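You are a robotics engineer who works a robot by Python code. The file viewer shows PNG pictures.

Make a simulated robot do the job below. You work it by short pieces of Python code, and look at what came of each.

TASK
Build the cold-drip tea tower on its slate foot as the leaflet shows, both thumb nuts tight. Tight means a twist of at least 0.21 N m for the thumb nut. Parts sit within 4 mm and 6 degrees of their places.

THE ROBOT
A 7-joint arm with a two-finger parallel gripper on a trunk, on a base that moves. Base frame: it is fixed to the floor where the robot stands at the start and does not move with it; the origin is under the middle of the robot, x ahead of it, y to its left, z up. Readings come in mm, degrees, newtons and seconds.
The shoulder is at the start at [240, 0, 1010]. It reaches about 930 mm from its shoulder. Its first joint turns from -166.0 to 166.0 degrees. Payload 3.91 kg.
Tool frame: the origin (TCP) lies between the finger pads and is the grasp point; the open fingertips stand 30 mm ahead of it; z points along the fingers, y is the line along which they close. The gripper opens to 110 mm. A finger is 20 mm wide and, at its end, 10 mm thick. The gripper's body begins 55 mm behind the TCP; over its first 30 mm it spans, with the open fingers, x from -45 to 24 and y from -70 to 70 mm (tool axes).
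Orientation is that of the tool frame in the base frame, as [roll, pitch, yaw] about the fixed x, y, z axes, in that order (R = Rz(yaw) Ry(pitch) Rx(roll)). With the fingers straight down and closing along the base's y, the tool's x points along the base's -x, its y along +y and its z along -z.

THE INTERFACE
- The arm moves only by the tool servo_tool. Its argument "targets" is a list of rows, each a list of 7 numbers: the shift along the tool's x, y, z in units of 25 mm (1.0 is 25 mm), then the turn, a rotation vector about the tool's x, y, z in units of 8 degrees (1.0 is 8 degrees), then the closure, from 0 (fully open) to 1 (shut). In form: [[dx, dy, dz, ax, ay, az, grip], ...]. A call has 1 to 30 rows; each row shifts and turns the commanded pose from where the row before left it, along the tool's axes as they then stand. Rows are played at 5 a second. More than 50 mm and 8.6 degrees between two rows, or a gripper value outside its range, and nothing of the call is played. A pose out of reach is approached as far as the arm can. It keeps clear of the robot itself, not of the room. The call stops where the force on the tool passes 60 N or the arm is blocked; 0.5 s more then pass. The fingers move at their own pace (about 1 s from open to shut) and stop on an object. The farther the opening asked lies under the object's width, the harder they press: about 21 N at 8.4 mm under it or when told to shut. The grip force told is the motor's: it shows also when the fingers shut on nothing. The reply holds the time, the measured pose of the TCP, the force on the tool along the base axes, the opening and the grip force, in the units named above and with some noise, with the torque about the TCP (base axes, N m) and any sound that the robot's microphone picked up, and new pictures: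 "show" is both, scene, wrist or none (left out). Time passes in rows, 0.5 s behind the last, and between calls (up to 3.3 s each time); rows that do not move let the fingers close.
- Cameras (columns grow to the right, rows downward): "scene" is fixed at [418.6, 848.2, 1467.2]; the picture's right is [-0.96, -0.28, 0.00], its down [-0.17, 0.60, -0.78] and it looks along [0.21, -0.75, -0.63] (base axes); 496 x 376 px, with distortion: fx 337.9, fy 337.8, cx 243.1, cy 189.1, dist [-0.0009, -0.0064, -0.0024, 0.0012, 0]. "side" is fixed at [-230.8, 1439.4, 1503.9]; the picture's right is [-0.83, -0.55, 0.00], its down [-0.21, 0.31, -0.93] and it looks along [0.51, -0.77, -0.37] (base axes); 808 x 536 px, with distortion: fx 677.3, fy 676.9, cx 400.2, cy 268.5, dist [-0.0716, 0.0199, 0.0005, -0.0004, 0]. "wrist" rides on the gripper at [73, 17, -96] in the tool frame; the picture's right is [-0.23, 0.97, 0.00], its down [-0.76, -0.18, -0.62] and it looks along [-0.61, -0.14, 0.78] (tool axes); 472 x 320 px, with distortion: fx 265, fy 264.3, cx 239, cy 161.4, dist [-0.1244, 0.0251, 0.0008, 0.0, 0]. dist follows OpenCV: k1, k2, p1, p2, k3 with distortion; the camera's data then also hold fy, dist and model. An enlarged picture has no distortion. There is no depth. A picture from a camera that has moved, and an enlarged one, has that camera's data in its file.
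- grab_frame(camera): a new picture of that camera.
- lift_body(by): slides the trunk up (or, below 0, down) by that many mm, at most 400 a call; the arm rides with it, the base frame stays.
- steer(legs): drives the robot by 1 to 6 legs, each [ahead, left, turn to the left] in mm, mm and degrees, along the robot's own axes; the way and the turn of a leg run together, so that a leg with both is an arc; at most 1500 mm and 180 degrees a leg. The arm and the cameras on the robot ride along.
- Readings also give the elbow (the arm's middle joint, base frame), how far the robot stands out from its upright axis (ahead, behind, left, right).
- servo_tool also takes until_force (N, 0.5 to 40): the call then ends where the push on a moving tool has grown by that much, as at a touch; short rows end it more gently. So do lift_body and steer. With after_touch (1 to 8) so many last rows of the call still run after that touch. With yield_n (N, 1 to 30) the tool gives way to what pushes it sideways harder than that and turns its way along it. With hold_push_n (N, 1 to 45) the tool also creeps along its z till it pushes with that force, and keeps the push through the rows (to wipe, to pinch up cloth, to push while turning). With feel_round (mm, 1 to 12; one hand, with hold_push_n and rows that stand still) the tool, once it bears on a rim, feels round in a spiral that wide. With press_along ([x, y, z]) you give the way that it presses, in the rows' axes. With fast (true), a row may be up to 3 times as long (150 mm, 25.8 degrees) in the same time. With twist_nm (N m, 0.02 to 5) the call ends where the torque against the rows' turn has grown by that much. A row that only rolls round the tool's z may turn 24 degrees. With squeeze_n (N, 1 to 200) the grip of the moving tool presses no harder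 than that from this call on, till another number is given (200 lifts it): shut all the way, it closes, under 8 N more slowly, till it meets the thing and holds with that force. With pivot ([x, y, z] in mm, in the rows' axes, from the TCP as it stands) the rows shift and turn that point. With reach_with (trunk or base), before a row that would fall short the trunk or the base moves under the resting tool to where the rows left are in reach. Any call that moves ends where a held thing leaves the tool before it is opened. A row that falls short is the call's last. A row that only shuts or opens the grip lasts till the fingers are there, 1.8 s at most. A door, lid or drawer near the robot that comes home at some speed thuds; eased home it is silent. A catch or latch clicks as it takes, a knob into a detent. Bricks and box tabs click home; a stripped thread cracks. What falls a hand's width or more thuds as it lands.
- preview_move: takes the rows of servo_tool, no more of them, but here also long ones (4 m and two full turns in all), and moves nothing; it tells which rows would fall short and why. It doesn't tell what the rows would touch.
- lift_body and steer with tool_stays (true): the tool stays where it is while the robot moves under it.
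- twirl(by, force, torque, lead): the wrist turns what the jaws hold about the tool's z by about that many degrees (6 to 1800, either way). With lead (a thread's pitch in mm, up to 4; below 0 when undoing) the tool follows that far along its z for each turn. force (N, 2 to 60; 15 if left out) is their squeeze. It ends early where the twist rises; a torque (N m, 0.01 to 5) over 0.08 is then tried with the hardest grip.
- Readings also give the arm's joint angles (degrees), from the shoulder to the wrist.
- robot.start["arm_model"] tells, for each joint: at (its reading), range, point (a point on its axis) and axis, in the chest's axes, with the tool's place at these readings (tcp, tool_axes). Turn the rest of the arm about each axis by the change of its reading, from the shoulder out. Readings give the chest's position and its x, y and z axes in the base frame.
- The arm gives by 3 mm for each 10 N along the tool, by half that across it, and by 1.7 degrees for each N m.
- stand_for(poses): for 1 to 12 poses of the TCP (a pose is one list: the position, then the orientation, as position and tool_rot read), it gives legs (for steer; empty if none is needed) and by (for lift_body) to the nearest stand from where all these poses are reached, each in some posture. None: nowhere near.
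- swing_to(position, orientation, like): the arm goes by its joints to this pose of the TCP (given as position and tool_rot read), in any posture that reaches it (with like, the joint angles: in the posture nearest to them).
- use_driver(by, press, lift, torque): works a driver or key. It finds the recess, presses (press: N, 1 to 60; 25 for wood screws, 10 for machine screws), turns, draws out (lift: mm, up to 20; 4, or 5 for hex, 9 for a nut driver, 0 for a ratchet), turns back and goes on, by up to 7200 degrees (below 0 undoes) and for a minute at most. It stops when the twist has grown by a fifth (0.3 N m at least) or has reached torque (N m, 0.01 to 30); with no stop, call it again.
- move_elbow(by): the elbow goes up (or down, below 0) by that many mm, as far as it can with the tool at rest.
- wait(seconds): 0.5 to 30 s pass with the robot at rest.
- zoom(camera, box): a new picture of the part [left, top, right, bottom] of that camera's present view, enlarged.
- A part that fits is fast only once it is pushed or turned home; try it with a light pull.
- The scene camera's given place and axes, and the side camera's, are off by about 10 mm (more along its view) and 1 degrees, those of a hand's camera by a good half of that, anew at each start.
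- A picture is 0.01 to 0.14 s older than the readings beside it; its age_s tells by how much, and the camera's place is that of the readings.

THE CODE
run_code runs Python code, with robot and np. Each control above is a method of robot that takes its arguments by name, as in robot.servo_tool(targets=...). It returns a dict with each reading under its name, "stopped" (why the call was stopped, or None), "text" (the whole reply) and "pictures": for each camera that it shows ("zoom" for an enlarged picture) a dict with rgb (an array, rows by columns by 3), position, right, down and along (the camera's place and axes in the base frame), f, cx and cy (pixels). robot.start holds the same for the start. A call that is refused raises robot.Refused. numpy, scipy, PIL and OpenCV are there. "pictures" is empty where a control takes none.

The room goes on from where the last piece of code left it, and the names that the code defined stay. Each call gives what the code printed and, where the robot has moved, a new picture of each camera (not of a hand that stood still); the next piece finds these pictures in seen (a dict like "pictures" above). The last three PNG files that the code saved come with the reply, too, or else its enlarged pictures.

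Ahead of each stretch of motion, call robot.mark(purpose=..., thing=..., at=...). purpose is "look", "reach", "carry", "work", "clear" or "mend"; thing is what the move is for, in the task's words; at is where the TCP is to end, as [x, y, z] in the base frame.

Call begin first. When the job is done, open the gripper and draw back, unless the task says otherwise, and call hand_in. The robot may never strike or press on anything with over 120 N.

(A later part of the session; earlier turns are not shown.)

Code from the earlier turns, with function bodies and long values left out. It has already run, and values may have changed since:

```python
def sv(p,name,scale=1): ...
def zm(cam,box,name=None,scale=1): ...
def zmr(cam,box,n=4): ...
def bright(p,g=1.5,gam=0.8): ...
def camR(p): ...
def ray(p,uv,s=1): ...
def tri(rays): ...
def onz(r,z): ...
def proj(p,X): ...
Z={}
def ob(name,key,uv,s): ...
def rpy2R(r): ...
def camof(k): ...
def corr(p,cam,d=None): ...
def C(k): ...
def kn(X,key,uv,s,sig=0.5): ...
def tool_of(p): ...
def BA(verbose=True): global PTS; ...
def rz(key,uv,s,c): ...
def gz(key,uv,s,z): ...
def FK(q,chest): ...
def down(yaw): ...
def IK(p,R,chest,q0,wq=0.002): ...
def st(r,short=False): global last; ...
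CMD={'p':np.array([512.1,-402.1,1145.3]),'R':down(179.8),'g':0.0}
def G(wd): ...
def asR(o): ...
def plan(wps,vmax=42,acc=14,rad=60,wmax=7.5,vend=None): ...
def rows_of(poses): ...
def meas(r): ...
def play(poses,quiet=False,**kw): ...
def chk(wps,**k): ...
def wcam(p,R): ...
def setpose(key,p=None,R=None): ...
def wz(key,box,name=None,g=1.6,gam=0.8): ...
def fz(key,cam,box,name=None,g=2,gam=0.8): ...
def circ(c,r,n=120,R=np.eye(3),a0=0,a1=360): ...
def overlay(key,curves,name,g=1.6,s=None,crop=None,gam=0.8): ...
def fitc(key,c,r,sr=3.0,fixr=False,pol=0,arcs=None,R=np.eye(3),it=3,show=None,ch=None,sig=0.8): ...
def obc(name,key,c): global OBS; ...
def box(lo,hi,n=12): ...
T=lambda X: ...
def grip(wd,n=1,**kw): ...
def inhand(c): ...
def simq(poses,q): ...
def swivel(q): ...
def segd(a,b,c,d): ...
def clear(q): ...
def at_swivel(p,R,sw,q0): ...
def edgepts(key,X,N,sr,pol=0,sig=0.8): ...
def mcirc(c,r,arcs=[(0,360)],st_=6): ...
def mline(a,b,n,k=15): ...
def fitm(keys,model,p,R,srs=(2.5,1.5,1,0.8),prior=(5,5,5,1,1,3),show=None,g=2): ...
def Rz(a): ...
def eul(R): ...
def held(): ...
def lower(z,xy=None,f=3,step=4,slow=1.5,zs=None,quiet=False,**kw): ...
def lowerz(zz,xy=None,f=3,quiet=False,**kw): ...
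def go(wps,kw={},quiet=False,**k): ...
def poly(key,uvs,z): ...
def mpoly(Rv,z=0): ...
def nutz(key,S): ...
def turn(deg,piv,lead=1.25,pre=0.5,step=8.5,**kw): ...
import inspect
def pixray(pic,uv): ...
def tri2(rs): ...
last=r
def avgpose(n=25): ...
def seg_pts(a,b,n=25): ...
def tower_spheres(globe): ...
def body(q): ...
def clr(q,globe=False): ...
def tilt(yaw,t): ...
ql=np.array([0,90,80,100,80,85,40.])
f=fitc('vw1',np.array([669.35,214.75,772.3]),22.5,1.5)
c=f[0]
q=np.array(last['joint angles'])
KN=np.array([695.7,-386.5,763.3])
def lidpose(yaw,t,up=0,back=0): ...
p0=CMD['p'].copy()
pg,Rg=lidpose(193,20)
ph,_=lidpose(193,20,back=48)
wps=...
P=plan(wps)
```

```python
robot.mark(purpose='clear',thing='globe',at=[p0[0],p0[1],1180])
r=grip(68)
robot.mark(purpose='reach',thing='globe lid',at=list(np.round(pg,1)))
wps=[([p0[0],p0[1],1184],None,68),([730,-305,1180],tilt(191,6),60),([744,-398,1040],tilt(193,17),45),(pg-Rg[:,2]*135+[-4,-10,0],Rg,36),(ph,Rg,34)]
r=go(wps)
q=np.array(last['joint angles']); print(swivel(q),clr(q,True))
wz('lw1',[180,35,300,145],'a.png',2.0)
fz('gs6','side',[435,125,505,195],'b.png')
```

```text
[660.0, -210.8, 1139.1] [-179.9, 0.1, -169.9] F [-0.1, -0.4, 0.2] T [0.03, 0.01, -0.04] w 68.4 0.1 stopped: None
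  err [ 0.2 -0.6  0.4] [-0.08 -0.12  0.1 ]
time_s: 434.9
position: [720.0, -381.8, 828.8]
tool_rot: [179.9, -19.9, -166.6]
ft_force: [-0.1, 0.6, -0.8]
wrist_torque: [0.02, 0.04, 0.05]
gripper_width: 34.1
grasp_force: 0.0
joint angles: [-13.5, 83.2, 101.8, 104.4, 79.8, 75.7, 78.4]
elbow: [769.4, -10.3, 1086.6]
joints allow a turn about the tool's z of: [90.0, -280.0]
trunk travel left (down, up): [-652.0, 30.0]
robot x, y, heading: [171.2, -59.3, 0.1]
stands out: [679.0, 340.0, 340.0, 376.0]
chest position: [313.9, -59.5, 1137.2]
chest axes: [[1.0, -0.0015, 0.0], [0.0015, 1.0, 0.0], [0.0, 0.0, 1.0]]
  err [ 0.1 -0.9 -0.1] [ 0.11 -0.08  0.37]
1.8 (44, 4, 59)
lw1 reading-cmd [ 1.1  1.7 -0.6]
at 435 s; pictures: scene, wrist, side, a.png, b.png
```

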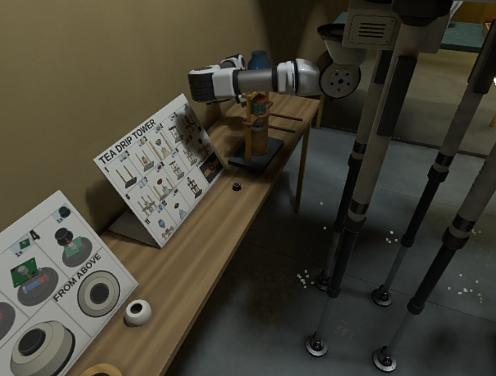

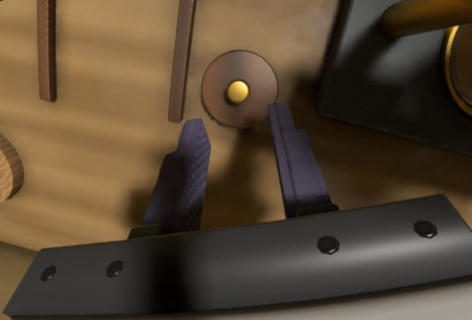

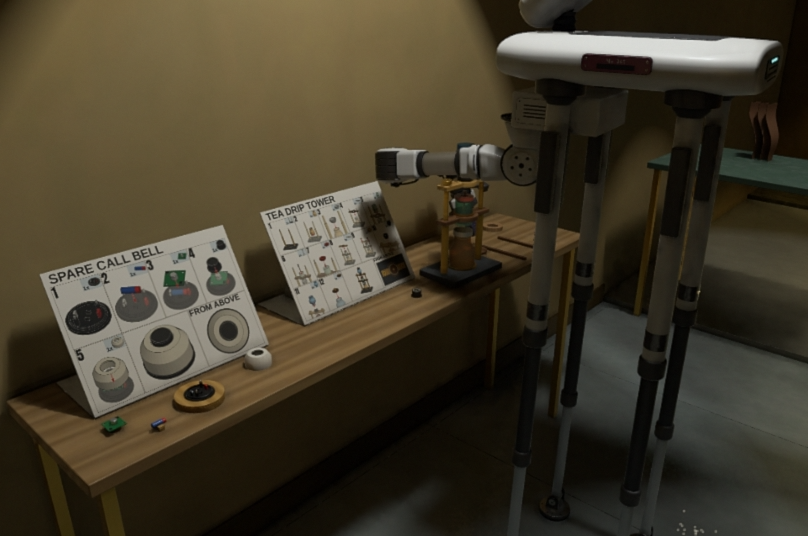

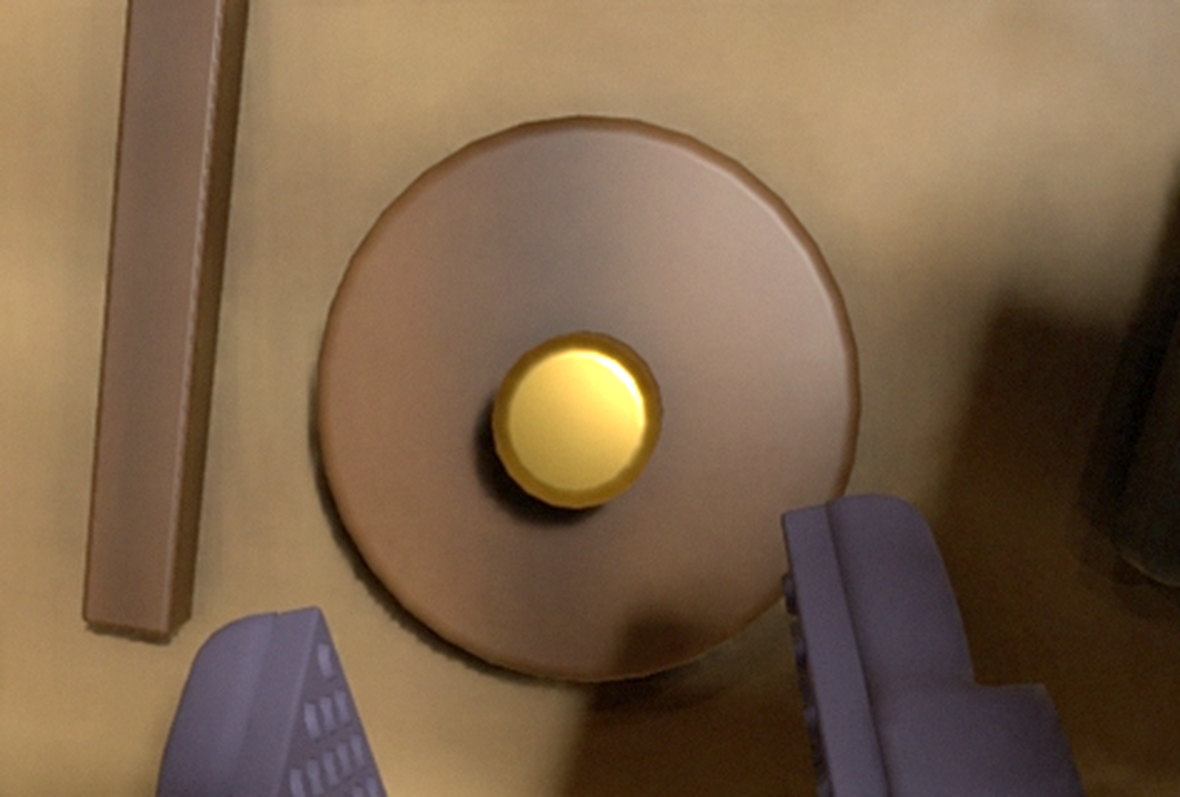

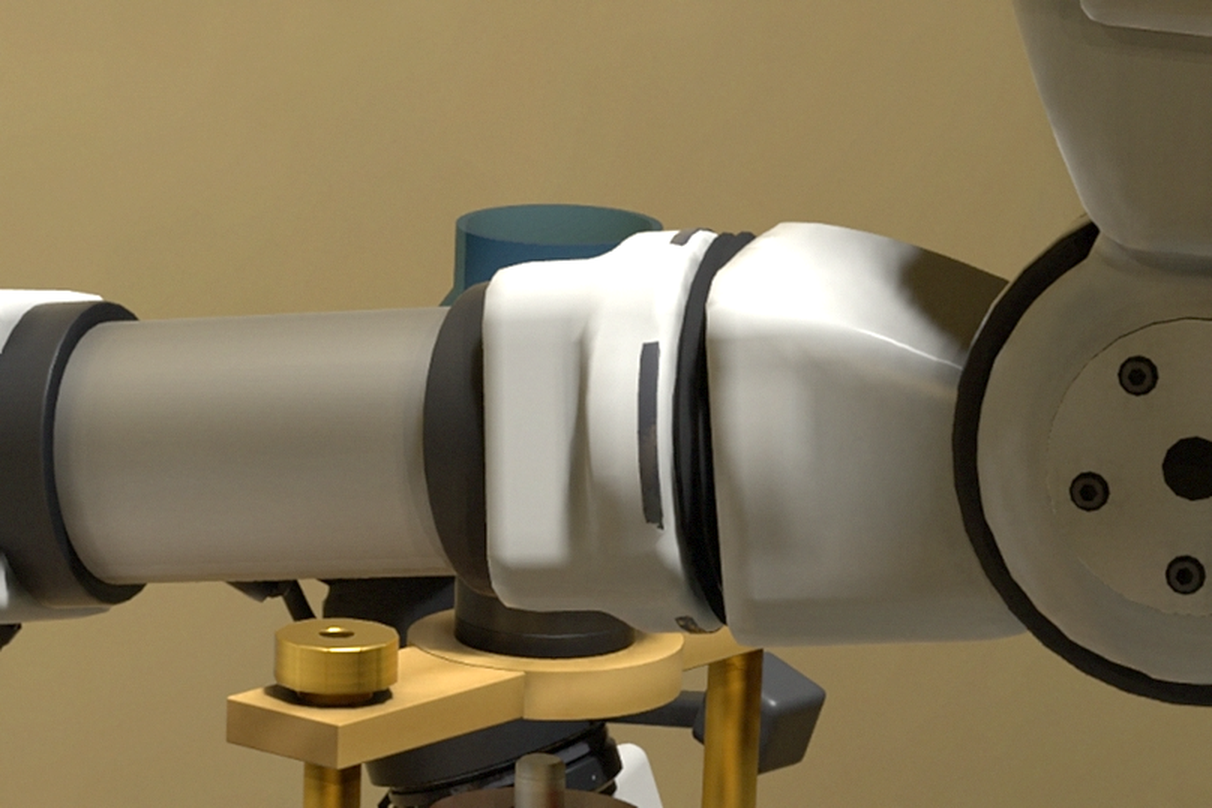

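```python
for z in (747,749,751):
    f=fitc('lw1',np.array([695.7,-386.5,z]),25,3,arcs=[(60,330)]); print('disc',z,f)
for z in (760,762,763.3):
    f=fitc('lw1',np.array([695.7,-386.5,z]),6.8,1.5,pol=0); print('knob',z,f)
print([k for k in Z if k.startswith('w') or 'w' in k][:80])
```

```text
disc 747 (array([ 694.27, -387.34,  747.  ]), np.float64(27.72), 0.16, 68)
disc 749 (array([ 694.13, -387.18,  749.  ]), np.float64(27.44), 0.17, 67)
disc 751 (array([ 694.77, -387.29,  751.  ]), np.float64(27.68), 0.25, 52)
knob 760 (array([ 695.21, -387.04,  760.  ]), np.float64(7.37), 0.18, 87)
knob 762 (array([ 695.05, -386.88,  762.  ]), np.float64(7.28), 0.17, 87)
knob 763.3 (array([ 694.95, -386.78,  763.3 ]), np.float64(7.23), 0.17, 87)
['wrist0', 'wristF', 'wristL', 'wristR', 'w1a', 'w1b', 'w2a', 'w2b', 'w2c', 'w3a', 'w3b', 'w4a', 'w4b', 'w5a', 'w5b', 'w6a', 'w7a', 'w8a', 'w9a', 'w10a', 'w11a', 'w12a', 'w13a', 'w13b', 'w14a', 'w15a', 'w15b', 'w16a', 'w17a', 'w17b', 'w18a', 'w18b', 'w19a', 'w20a', 'w21a', 'w21b', 'w22a', 'w23a', 'w24a', 'w24b', 'w25a', 'w26a', 'w27a', 'w28a', 'w29a', 'w29b', 'w30a', 'w31a', 'w32a', 'w33a', 'w34a', 'w35a', 'w36a', 'w37a', 'w38a', 'w39a', 'w39b', 'w40a', 'w41a', 'w42a', 'w42b', 'w43a', 'w43b', 'w44a', 'n2w2', 'n2w3', 'n2w4', 'vw1', 'vw2', 'vw3', 'vw4', 'gw1', 'gw2', 'gw3', 'gw4', 'gw5', 'lw1']
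at 435 s; pictures: none, as the robot has not moved
```

```python
for cam in ('side','scene'):
    pic=seen[cam]
    X=np.array([695.7,-386.5,755])-np.array(pic['position'])
    u=pic['cx']+pic['f']*(X@pic['right'])/(X@pic['along']); v=pic['cy']+pic['f']*(X@pic['down'])/(X@pic['along'])
    print(cam,u,v)
fz('side_l1','side',[455,225,515,265],'b.png',3)
fz('scene_l1','scene',[238,105,290,150],'c.png',3.5)
```

```text
side 475.00555787923065 247.5732152080474
scene 260.6559650352855 132.4749748603965
at 435 s; pictures: b.png, c.png
```

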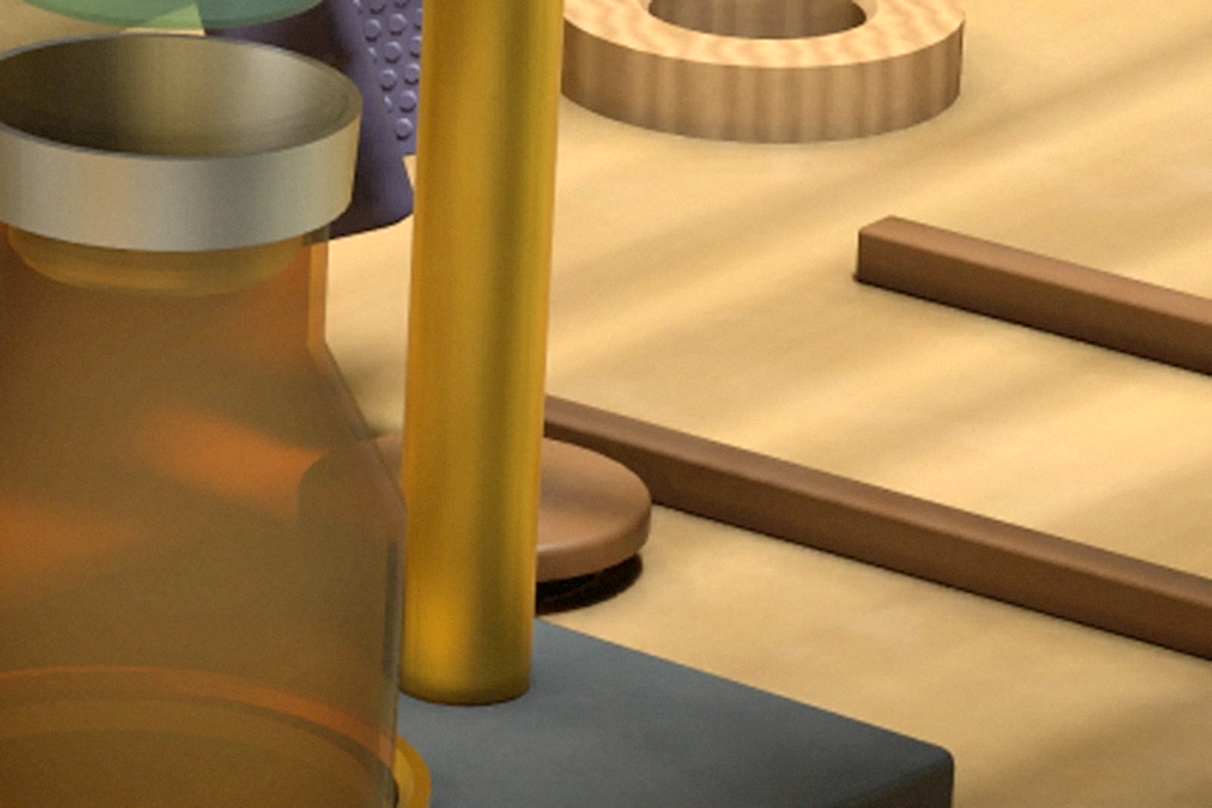

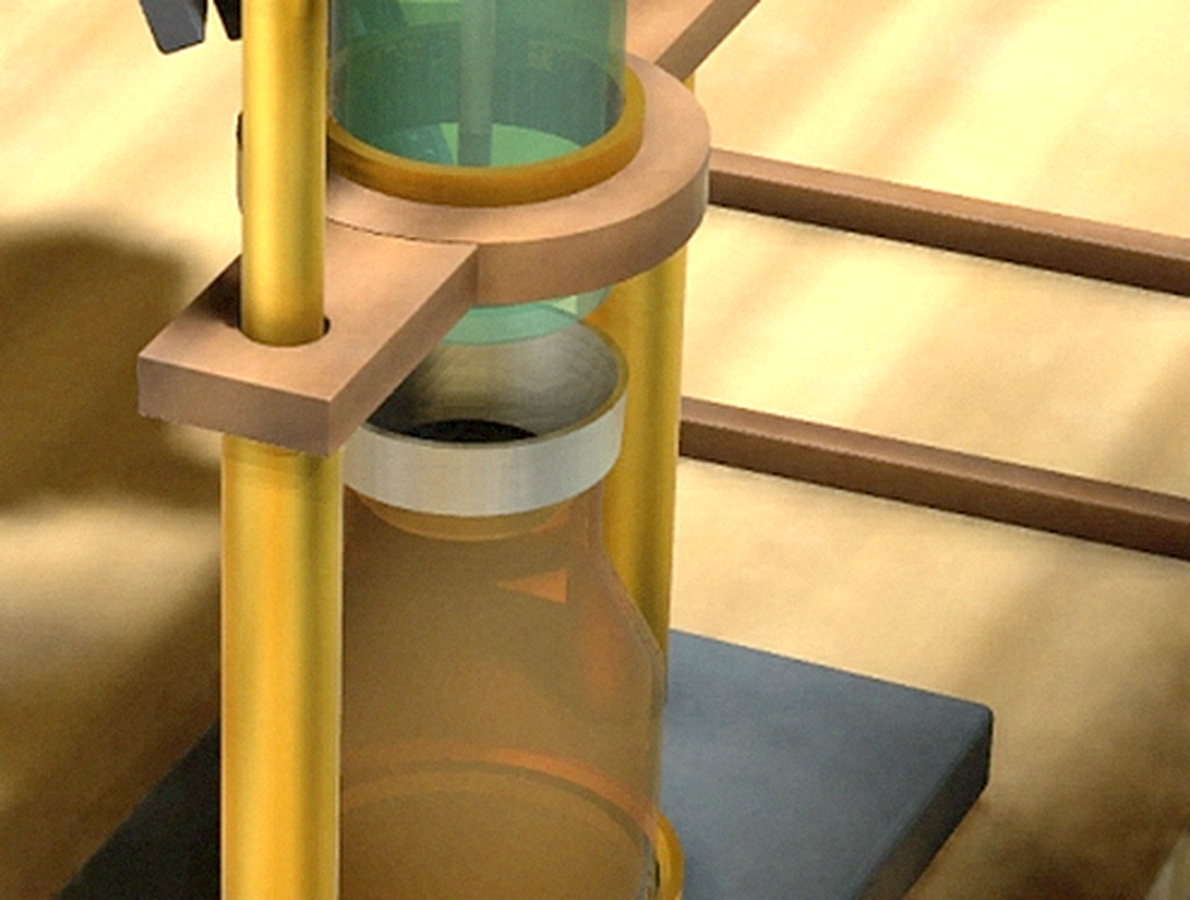

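```python
a=np.array([694.8,-387.0])
print(rz('side_l1',(651,492),1.5,a),rz('side_l1',(650,532),1.5,a),rz('side_l1',(298,487),1.5,a))
def circ3(c,r): return circ(np.array(c,float),r)
tips=[T([[ -10,s*17,30],[10,s*17,30],[10,s*27,30],[-10,s*27,30],[-10,s*17,30]]) for s in (1,-1)]
tips=[np.concatenate([np.linspace(t[i],t[i+1],12) for i in range(4)]) for t in tips]
overlay('side_l1',[circ3([*a,751.3],26.5),circ3([*a,745.3],27.4),circ3([*a,739.3],21.5),circ3([*a,763.3],7)]+tips,'a.png',g=3)
```

```text
(26.9, 751.8) (27.1, 745.1) (-28.7, 750.0)
at 435 s; pictures: a.png
```

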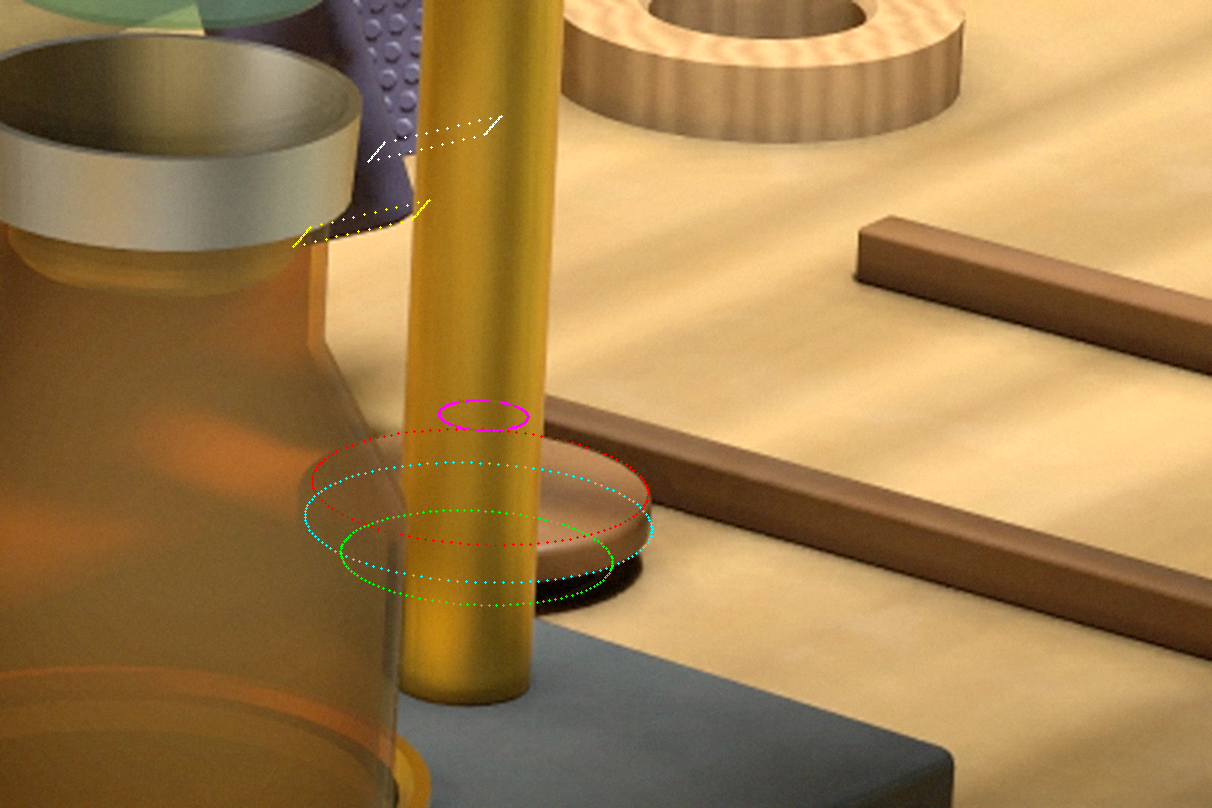

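```python
tipc=np.array([694.8,-387.0,756.0])+np.array([Rg[0,0],Rg[1,0],0])*3.0+[0,0,0.3]
pg=tipc-Rg[:,2]*30
print(pg)
robot.mark(purpose='reach',thing='globe lid',at=list(np.round(pg,1)))
r=go([(pg,Rg,28)],vmax=20)
q=np.array(last['joint angles']); print(swivel(q),clr(q,True))
wz('lw2',[175,55,305,180],'a.png',2.0)
for z in (762,763.3,765):
    f=fitc('lw2',np.array([694.8,-387,z]),7.2,1.2,pol=0); print('knob',z,f,inhand(f[0]))
for z in (749,751):
    f=fitc('lw2',np.array([694.5,-387,z]),27.4,2,arcs=[(130,260)]); print('disc',z,f)
fz('side_l2','side',[455,225,515,265],'b.png',3)
```

```text
[ 702.05 -385.33  784.49]
time_s: 436.0
position: [702.4, -386.5, 784.1]
tool_rot: [179.9, -19.9, -166.9]
ft_force: [-0.2, 0.1, 0.7]
wrist_torque: [-0.01, -0.03, 0.02]
gripper_width: 28.6
grasp_force: 0.1
joint angles: [-12.1, 79.9, 105.9, 103.8, 83.9, 72.1, 77.5]
elbow: [766.3, -18.2, 1061.8]
joints allow a turn about the tool's z of: [90.0, -280.0]
trunk travel left (down, up): [-652.0, 30.0]
robot x, y, heading: [171.2, -59.3, 0.1]
stands out: [671.0, 340.0, 340.0, 381.0]
chest position: [313.9, -59.4, 1137.2]
chest axes: [[1.0, -0.0014, 0.0], [0.0014, 1.0, -0.0001], [0.0, 0.0001, 1.0]]
  err [ 0.3 -1.2 -0.4] [ 0.11 -0.08  0.07]
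1.7 (35, 5, 75)
lw2 reading-cmd [ 1.3  0.2 -0.5]
knob 762 (array([ 695.41, -386.8 ,  762.  ]), np.float64(7.41), 0.18, 96) [-1.3   0.06 23.46]
knob 763.3 (array([ 695.1, -386.7,  763.3]), np.float64(7.34), 0.18, 95) [-0.59  0.22 22.33]
knob 765 (array([ 694.68, -386.59,  765.  ]), np.float64(7.25), 0.18, 95) [ 0.35  0.43 20.87]
disc 749 (array([ 693.1 , -387.62,  749.  ]), np.float64(26.58), 0.13, 38)
disc 751 (array([ 692.68, -387.48,  751.  ]), np.float64(26.22), 0.13, 38)
at 436 s; pictures: scene, wrist, side, a.png, b.png
```

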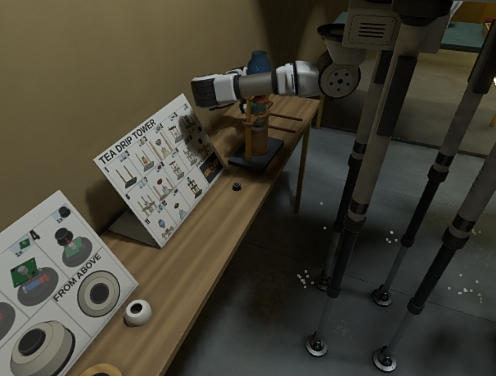

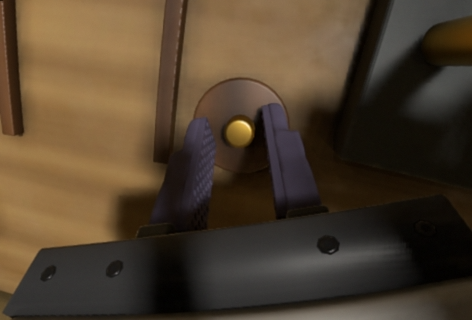

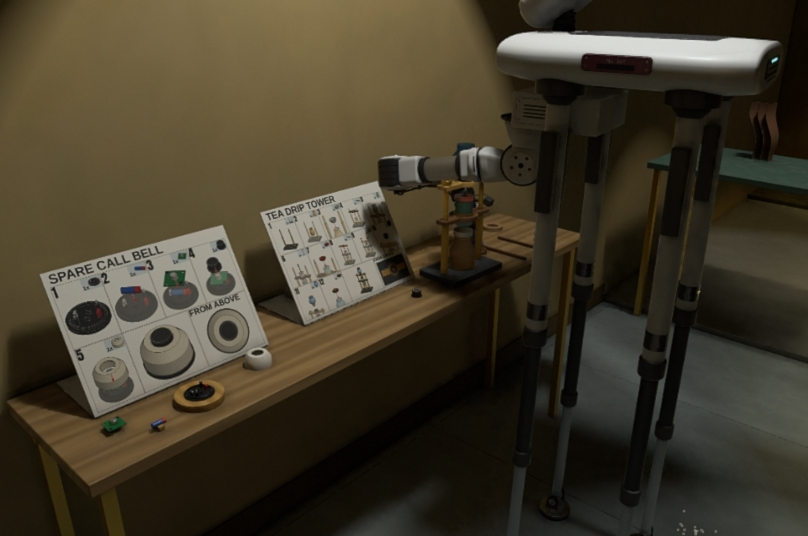

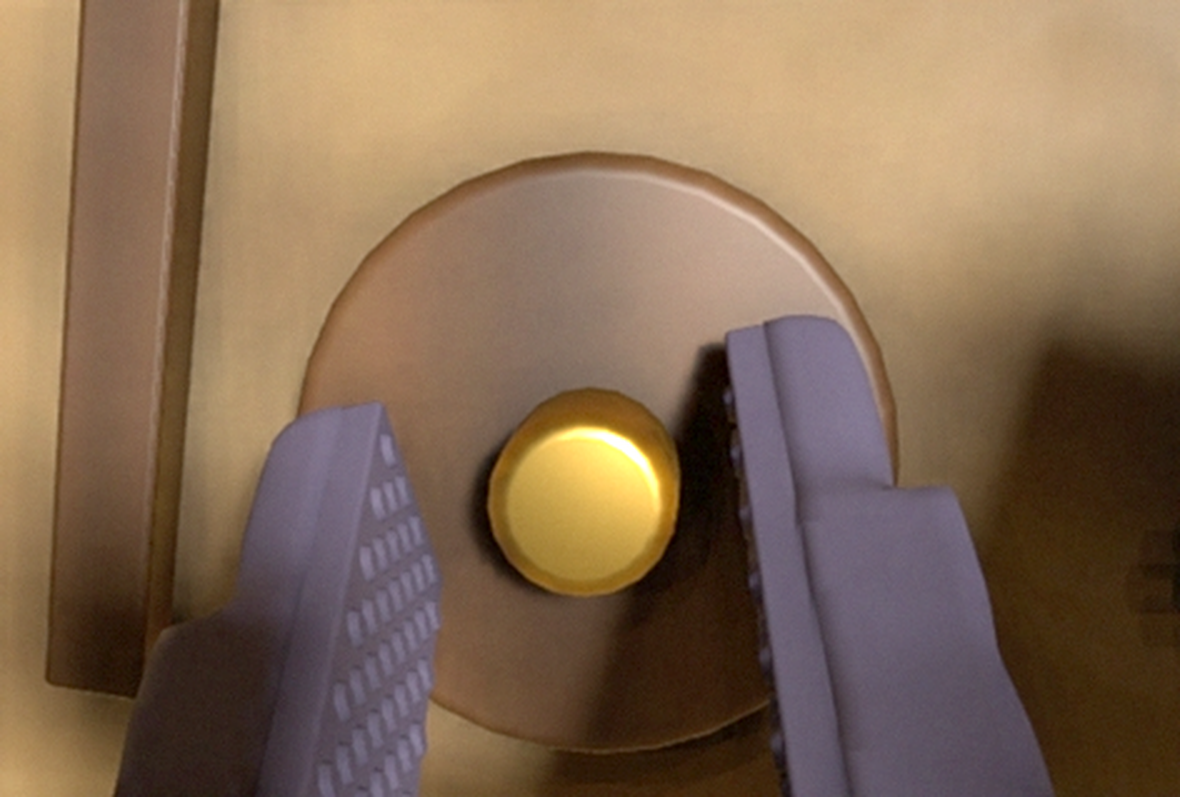

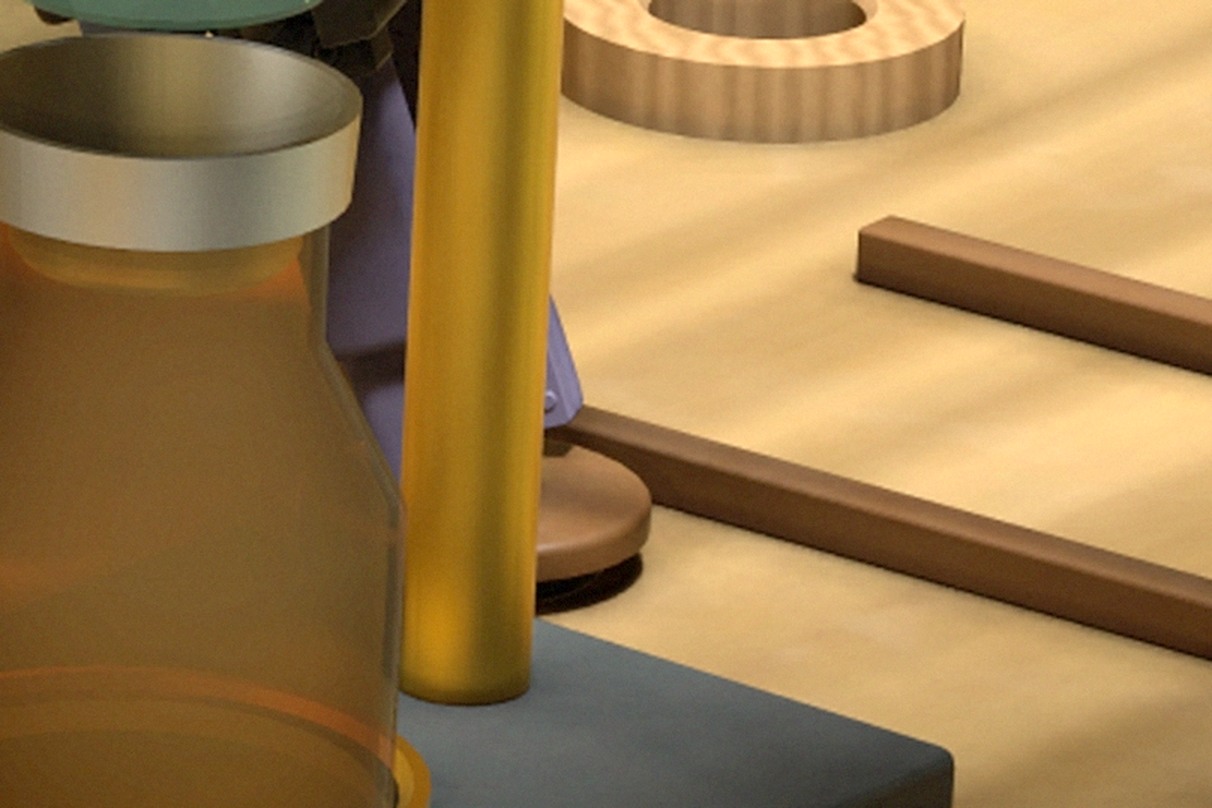

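```python
r=grip(2)
wz('lw3',[175,55,305,180],'a.png',2.0)
f=fitc('lw3',np.array([694.8,-386.7,765.5]),5.8,0.8); print('knob',f,inhand(f[0]))
f2=fitc('lw2',np.array([694.8,-386.7,765.5]),5.8,0.8); print('knob before',f2)
f1=fitc('lw1',np.array([694.8,-386.7,765.5]),5.8,0.8); print('knob hover',f1)
LK=inhand(f[0])
off=np.array([f[0][0],f[0][1],739.3])-CMD['p']   # plug bottom centre from the TCP
print(off)
hov=np.array([659.7,-210.9,1122.5+9])-off
print(hov)
wps=[(pg+[2,0,45],None,None),([738,-398,930],None,None),([745,-385,1080],None,None),([725,-300,1192],None,None),(hov+[2,-3,20],None,None),(hov,None,None)]
P=plan(wps)
for sw in (-8,2,12):
    qq=np.array(last['joint angles']); s=''
    for a in P:
        qq=at_swivel(a[0],a[1],sw,qq); s+=str(clr(qq,True))
    print(sw,s,np.round(qq))
S=tower_spheres(True)
for a in P:
    c=a[0]+off+[0,0,8]; print(np.round(a[0]),round((np.linalg.norm(S[:,:3]-c,axis=1)-S[:,3]).min()-28),end='; ')
print(); print(robot.preview_move(targets=rows_of(P))['text'])
```

```text
[702.3, -386.6, 784.2] [179.8, -19.9, -166.9] F [0.2, 0.9, 0.9] T [0.01, 0.0, 0.0] w 14.4 20.5 stopped: None
  err [ 0.2 -1.3 -0.3] [ 0.21 -0.05  0.03]
lw3 reading-cmd [ 1.2  0.1 -0.5]
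knob (array([ 694.22, -386.87,  765.5 ]), np.float64(6.61), 0.06, 80) [ 1.    0.26 20.57]
knob before (array([ 693.76, -386.35,  765.5 ]), np.float64(6.42), 0.06, 120)
knob hover (array([ 693.91, -386.16,  765.5 ]), np.float64(6.37), 0.05, 120)
[ -7.83  -1.54 -45.19]
[ 667.53 -209.36 1176.69]
-8 (29, 2, 76)(32, 2, 74)(36, 4, 67)(49, 5, 55)(60, 0, 44)(66, 4, 38)(78, 0, 36)(86, 4, 35)(89, 4, 38)(91, 4, 45)(97, 4, 53)(105, 4, 67)(109, 4, 89)(107, 4, 110)(101, 4, 125)(91, 4, 133)(86, 4, 134) [-38. 100.  57. 120.  43. 106.  70.]
2 (35, 5, 76)(35, 4, 74)(36, 4, 67)(49, 5, 55)(61, 4, 44)(66, 4, 38)(79, 4, 36)(86, 4, 35)(89, 4, 38)(91, 4, 45)(97, 4, 53)(105, 4, 67)(109, 4, 89)(107, 4, 110)(101, 4, 125)(91, 4, 133)(86, 4, 134) [-43. 107.  61. 120.  39. 100.  76.]
12 (35, 5, 76)(35, 4, 74)(36, 4, 67)(49, 5, 55)(61, 4, 44)(66, 4, 38)(79, 4, 36)(86, 4, 35)(89, 4, 38)(91, 4, 45)(97, 4, 53)(105, 4, 67)(109, 4, 89)(107, 4, 110)(101, 4, 125)(91, 4, 133)(86, 4, 134) [-47. 115.  64. 120.  35.  95.  83.]
[ 702. -385.  792.] 75; [ 704. -386.  813.] 76; [ 711. -388.  846.] 81; [ 723. -392.  885.] 89; [ 733. -395.  924.] 83; [ 739. -395.  964.] 84; [ 741. -392. 1005.] 92; [ 743. -387. 1045.] 82; [ 742. -374. 1084.] 77; [ 738. -355. 1119.] 77; [ 732. -330. 1152.] 73; [ 722. -302. 1178.] 54; [ 705. -268. 1193.] 28; [ 687. -240. 1194.] 5; [ 675. -220. 1191.] -9; [ 668. -211. 1182.] -19; [ 668. -209. 1177.] -24; 
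every row is in reach
at 437 s; pictures: scene, wrist, side, a.png
```

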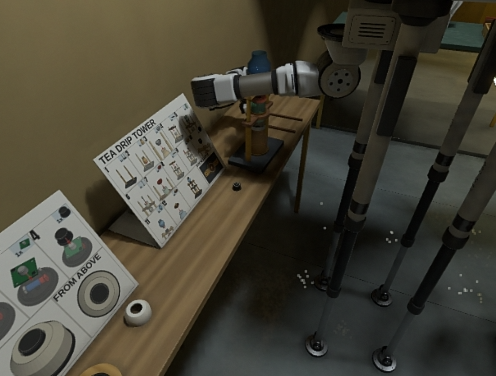

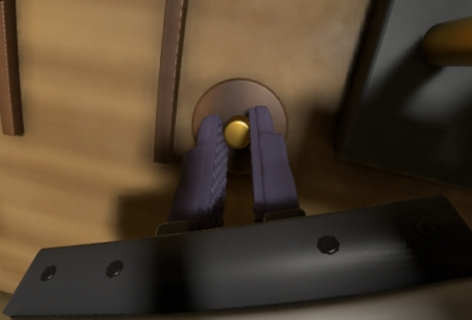

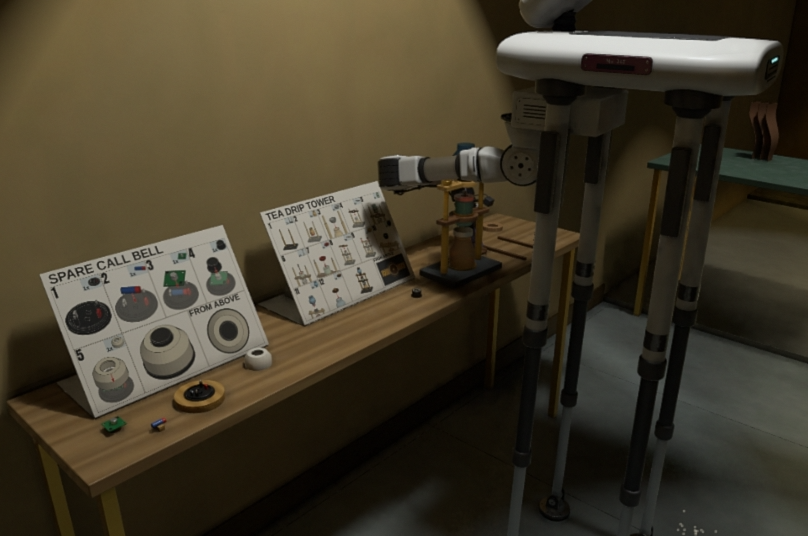

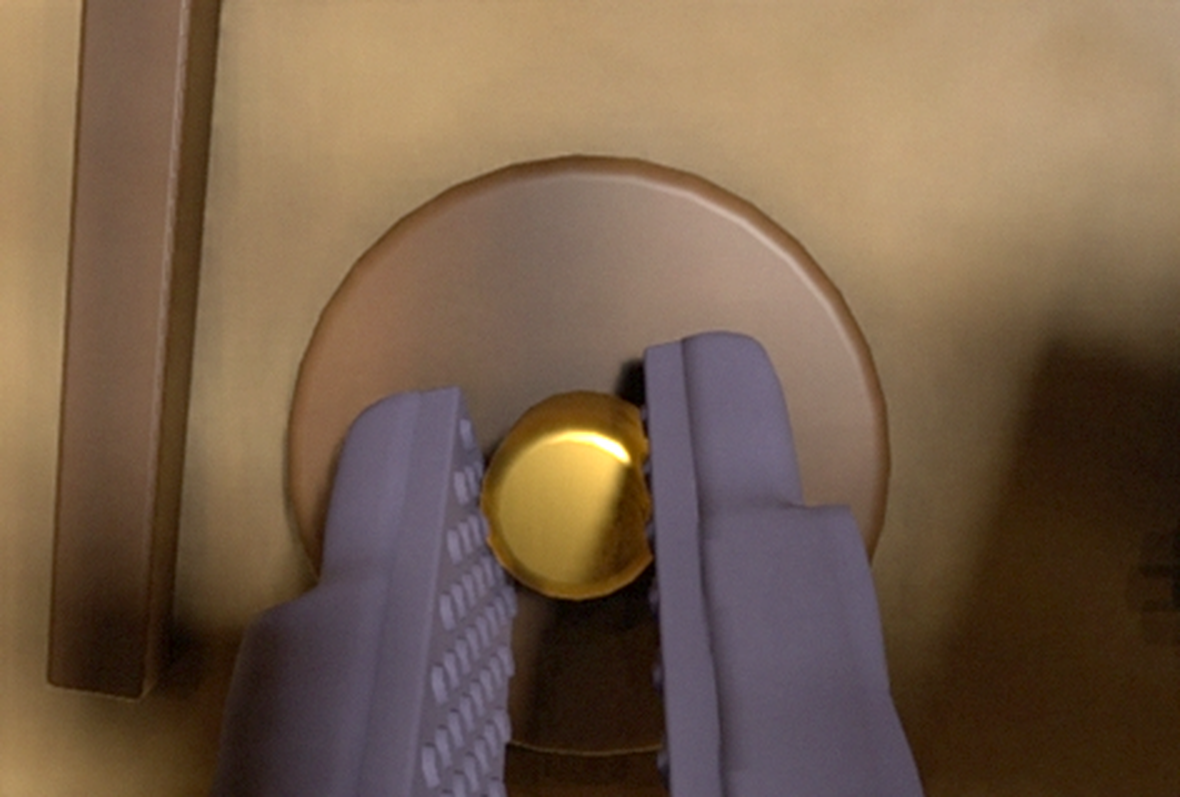

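```python
robot.mark(purpose='carry',thing='globe lid',at=[667.6,-209.5,1161.5])
hov=hov+[0.3,-0.1,0]
wps[-1]=(hov,None,None)
r=go(wps)
q=np.array(last['joint angles']); print(swivel(q),clr(q,True))
wz('lw4',[150,40,330,200],'a.png',1.8)
fz('side_l4','side',[435,120,500,190],'b.png')
fz('scene_l4','scene',[232,35,287,90],'c.png',3)
```

```text
time_s: 440.7
position: [667.2, -209.8, 1177.1]
tool_rot: [179.8, -19.9, -166.9]
ft_force: [0.2, -0.4, -1.2]
wrist_torque: [0.02, 0.0, -0.02]
gripper_width: 14.4
grasp_force: 21.2
joint angles: [-40.3, 102.9, 58.4, 120.5, 41.3, 104.0, 72.2]
elbow: [696.3, 141.4, 1234.2]
joints allow a turn about the tool's z of: [110.0, -260.0]
trunk travel left (down, up): [-652.0, 30.0]
robot x, y, heading: [171.2, -59.3, 0.1]
stands out: [619.0, 340.0, 340.0, 340.0]
chest position: [314.0, -59.6, 1137.4]
chest axes: [[1.0, -0.0015, 0.0], [0.0015, 1.0, 0.0], [0.0, 0.0, 1.0]]
  err [-0.6 -0.3  0.4] [ 0.21 -0.05  0.03]
-4.1 (86, 4, 133)
lw4 reading-cmd [-0.9  1.6  0.1]
at 441 s; pictures: scene, wrist, side, a.png, b.png, c.png
```

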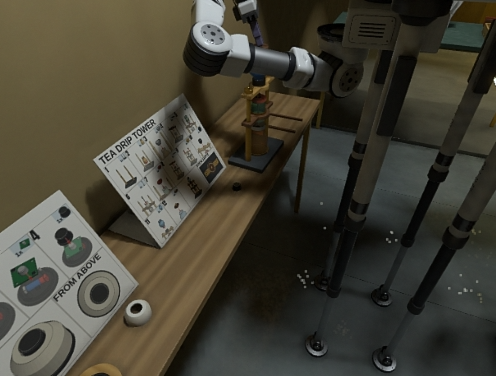

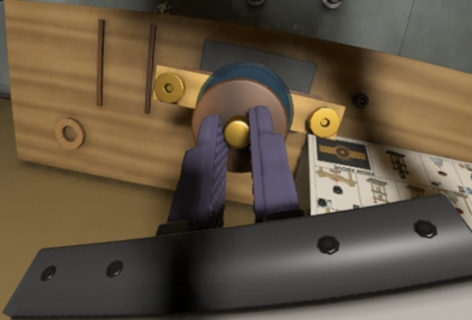

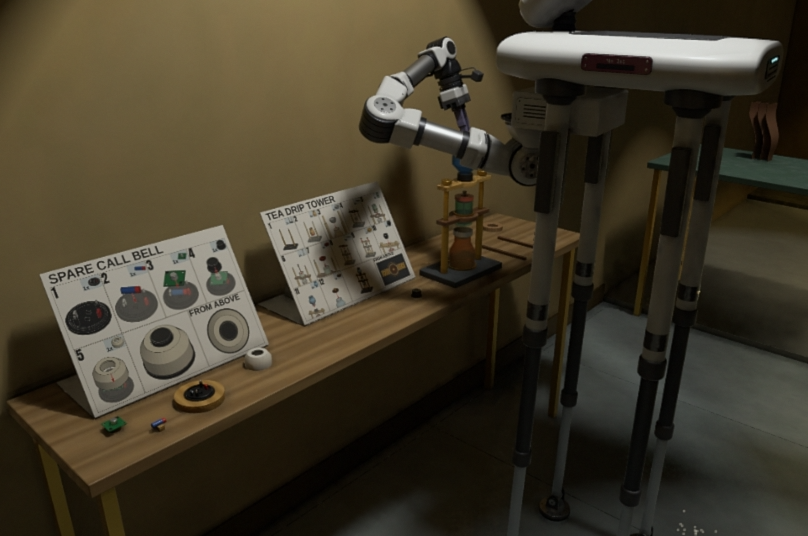

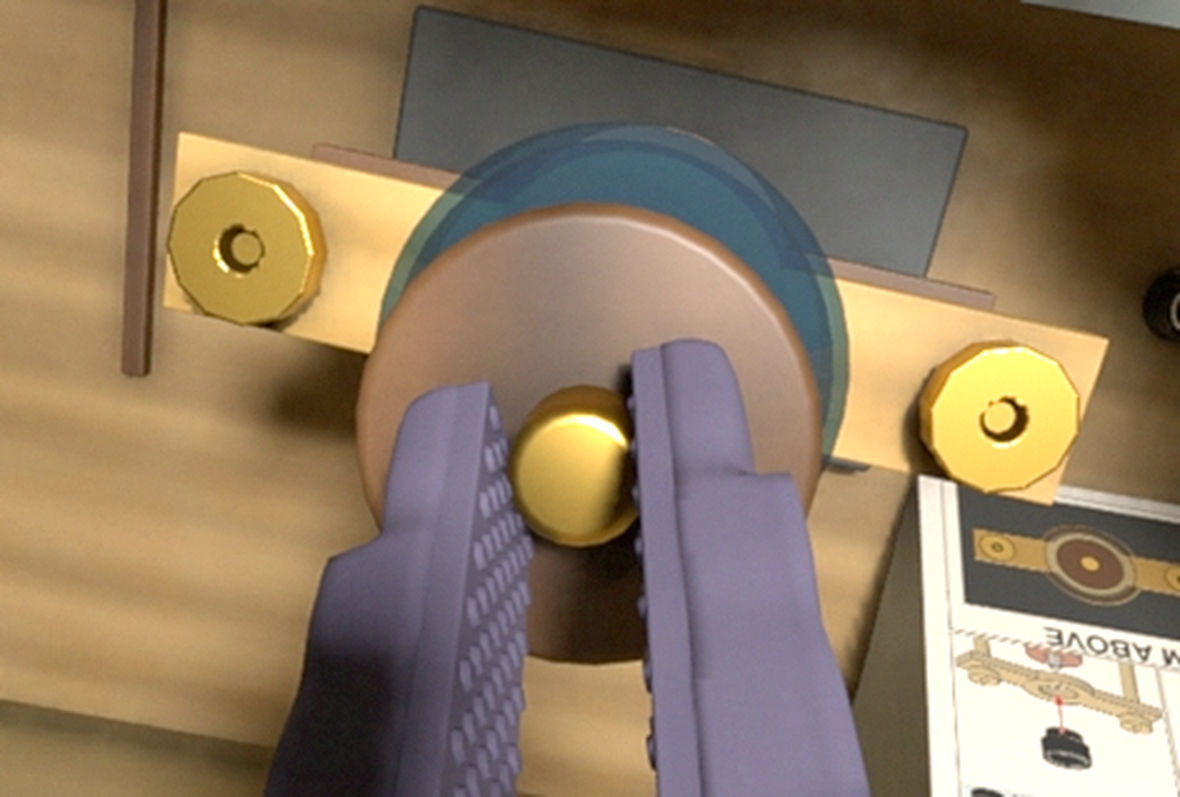

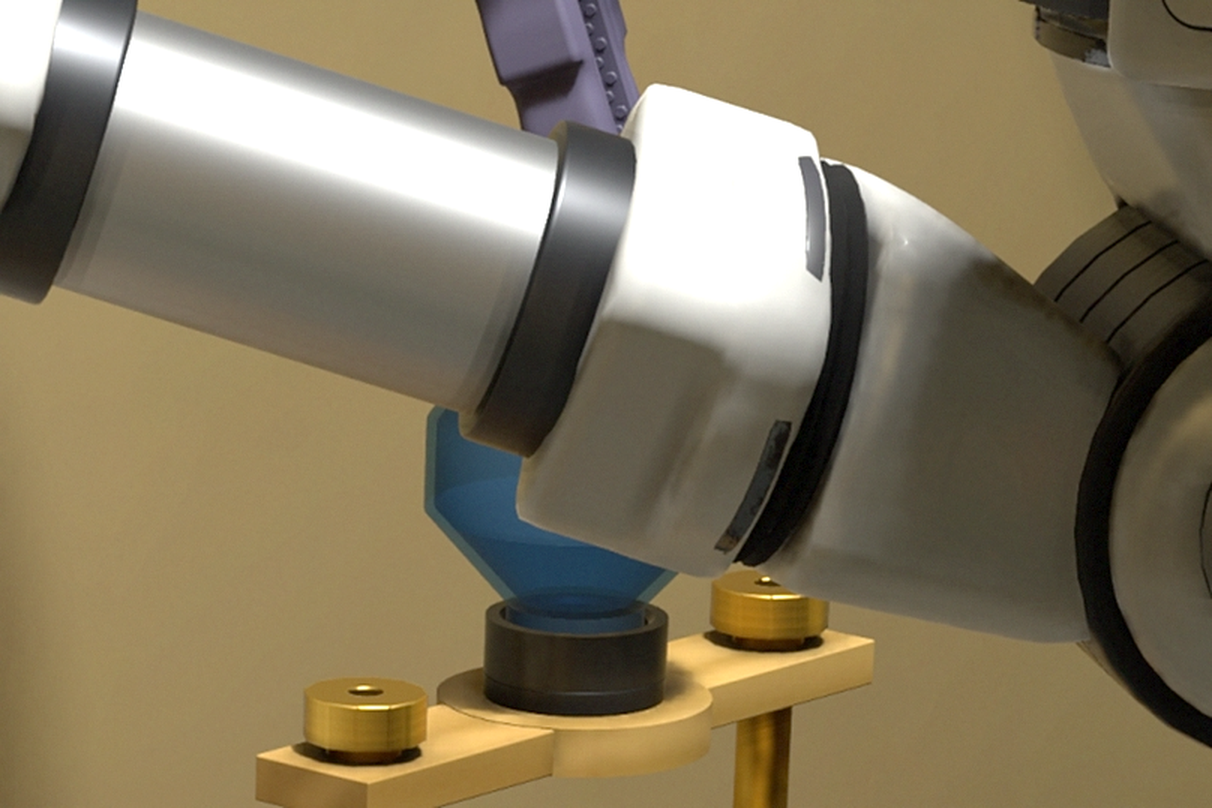

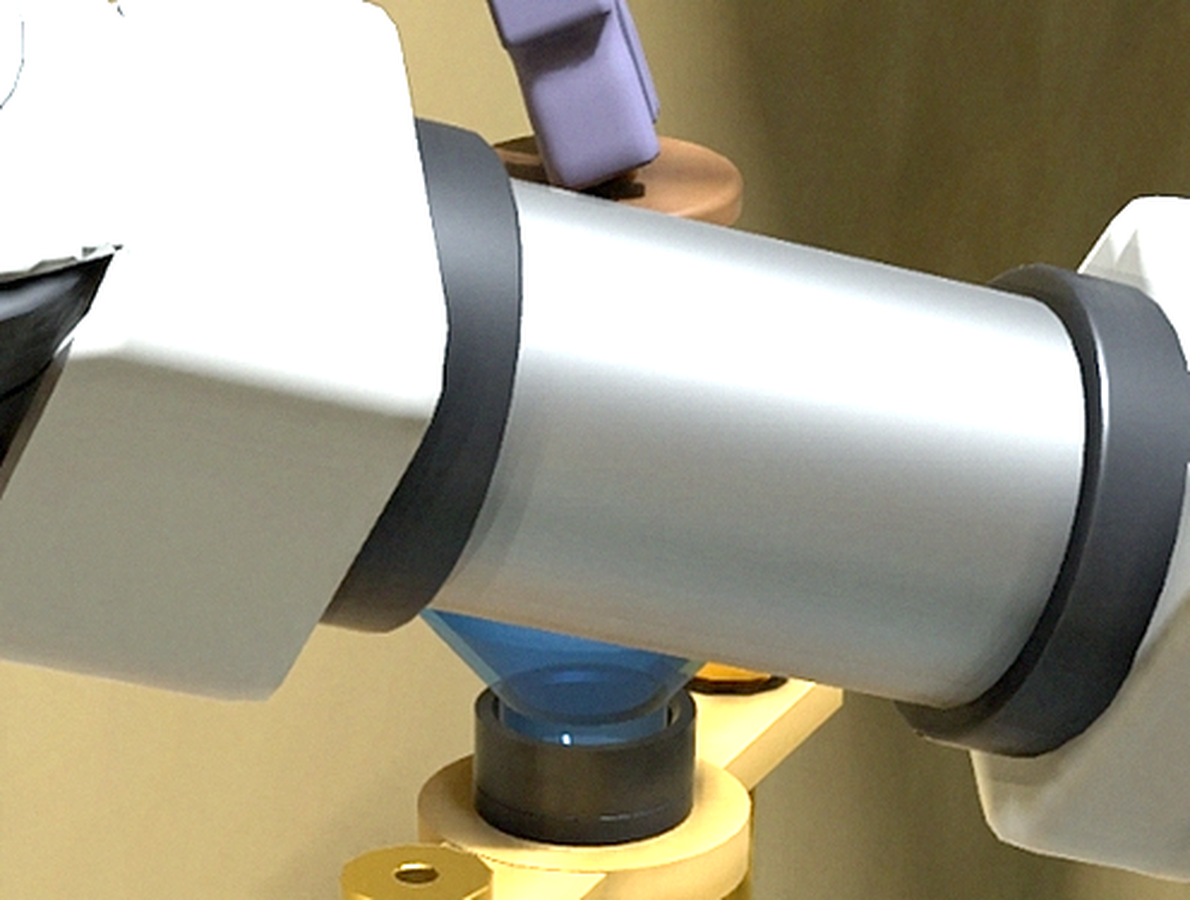

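```python
fL=fitc('lw4',np.array([674.8,-134.4,1034.7]),4.4,2.0); fR=fitc('lw4',np.array([645.9,-287.5,1034.7]),4.4,2.0)
print(fL,fR,(fL[0]+fR[0])/2,np.linalg.norm(fL[0]-fR[0]))
dz=CMD['p'][2]-pg[2]
# lid: same fit as on the table, to compare
for key,z0,c0 in (('lw2',749.5,(694.5,-387)),('lw3',749.5,(694.5,-387.5)),('lw4',749.5+dz,(659.9,-211.2)),('lw1',749.5,(694.5,-387))):
    f=fitc(key,np.array([*c0,z0]),27.5,2,arcs=[(110,280),(355,360),(0,25)] ,show='a.png' if key=='lw4' else None); print(key,'disc',f)
fk=fitc('lw4',T(LK),6.5,0.8); print('knob',fk)
for z in (1066,1077,1088):
    fg=fitc('lw4',np.array([659.9,-211,z]),38,2.5,arcs=[(85,255)]); print('globe body',z,fg)
print('scene lid edge',rz('scene_l4',(744,190),2.4,np.array([659.9,-211.2])), 'valve',rz('scene_l4',(476,730),2.4,np.array([659.9,-211.2])),rz('scene_l4',(696,730),2.4,np.array([659.9,-211.2])))
print('side globe edge',rz('side_l4',(426,425),1.5,np.array([659.9,-211.2])),rz('side_l4',(424,508),1.5,np.array([659.9,-211.2])),'valve',rz('side_l4',(485,630),1.5,np.array([659.9,-211.2])),rz('side_l4',(668,630),1.5,np.array([659.9,-211.2])))
print('side neck (before)',rz('gs6',(456,226),1.5,np.array([659.9,-211.2])),rz('gs6',(662,226),1.5,np.array([659.9,-211.2])),'valve',rz('gs6',(455,630),1.5,np.array([659.9,-211.2])),rz('gs6',(635,632),1.5,np.array([659.9,-211.2])))
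```

```text
(array([ 674.47, -135.53, 1034.7 ]), np.float64(4.61), 0.09, 112) (array([ 645.83, -288.19, 1034.7 ]), np.float64(4.57), 0.05, 120) [ 660.15 -211.86 1034.7 ] 155.32329252240308
lw2 disc (array([ 694.74, -387.37,  749.5 ]), np.float64(27.7), 0.21, 52)
lw3 disc (array([ 695.01, -388.12,  749.5 ]), np.float64(27.65), 0.19, 55)
lw4 disc (array([ 660.75, -211.99, 1141.7 ]), np.float64(27.4), 0.12, 54)
lw1 disc (array([ 694.7 , -387.27,  749.5 ]), np.float64(27.73), 0.2, 52)
knob (array([ 659.88, -211.16, 1157.7 ]), np.float64(6.61), 0.05, 83)
globe body 1066 (array([ 663.47, -212.79, 1066.  ]), np.float64(41.89), 0.05, 52)
globe body 1077 (array([ 661.73, -212.23, 1077.  ]), np.float64(39.84), 0.05, 52)
globe body 1088 (array([ 659.99, -211.68, 1088.  ]), np.float64(37.79), 0.04, 52)
scene lid edge (27.4, 1140.3) valve (-22.2, 1034.5) (22.2, 1035.1)
side globe edge (-38.8, 1086.1) (-38.6, 1065.5) valve (-22.7, 1035.3) (22.1, 1036.5)
side neck (before) (-2.4, 1114.0) (47.2, 1115.8) valve (1.6, 1013.7) (45.9, 1015.0)
at 441 s; pictures: a.png
```

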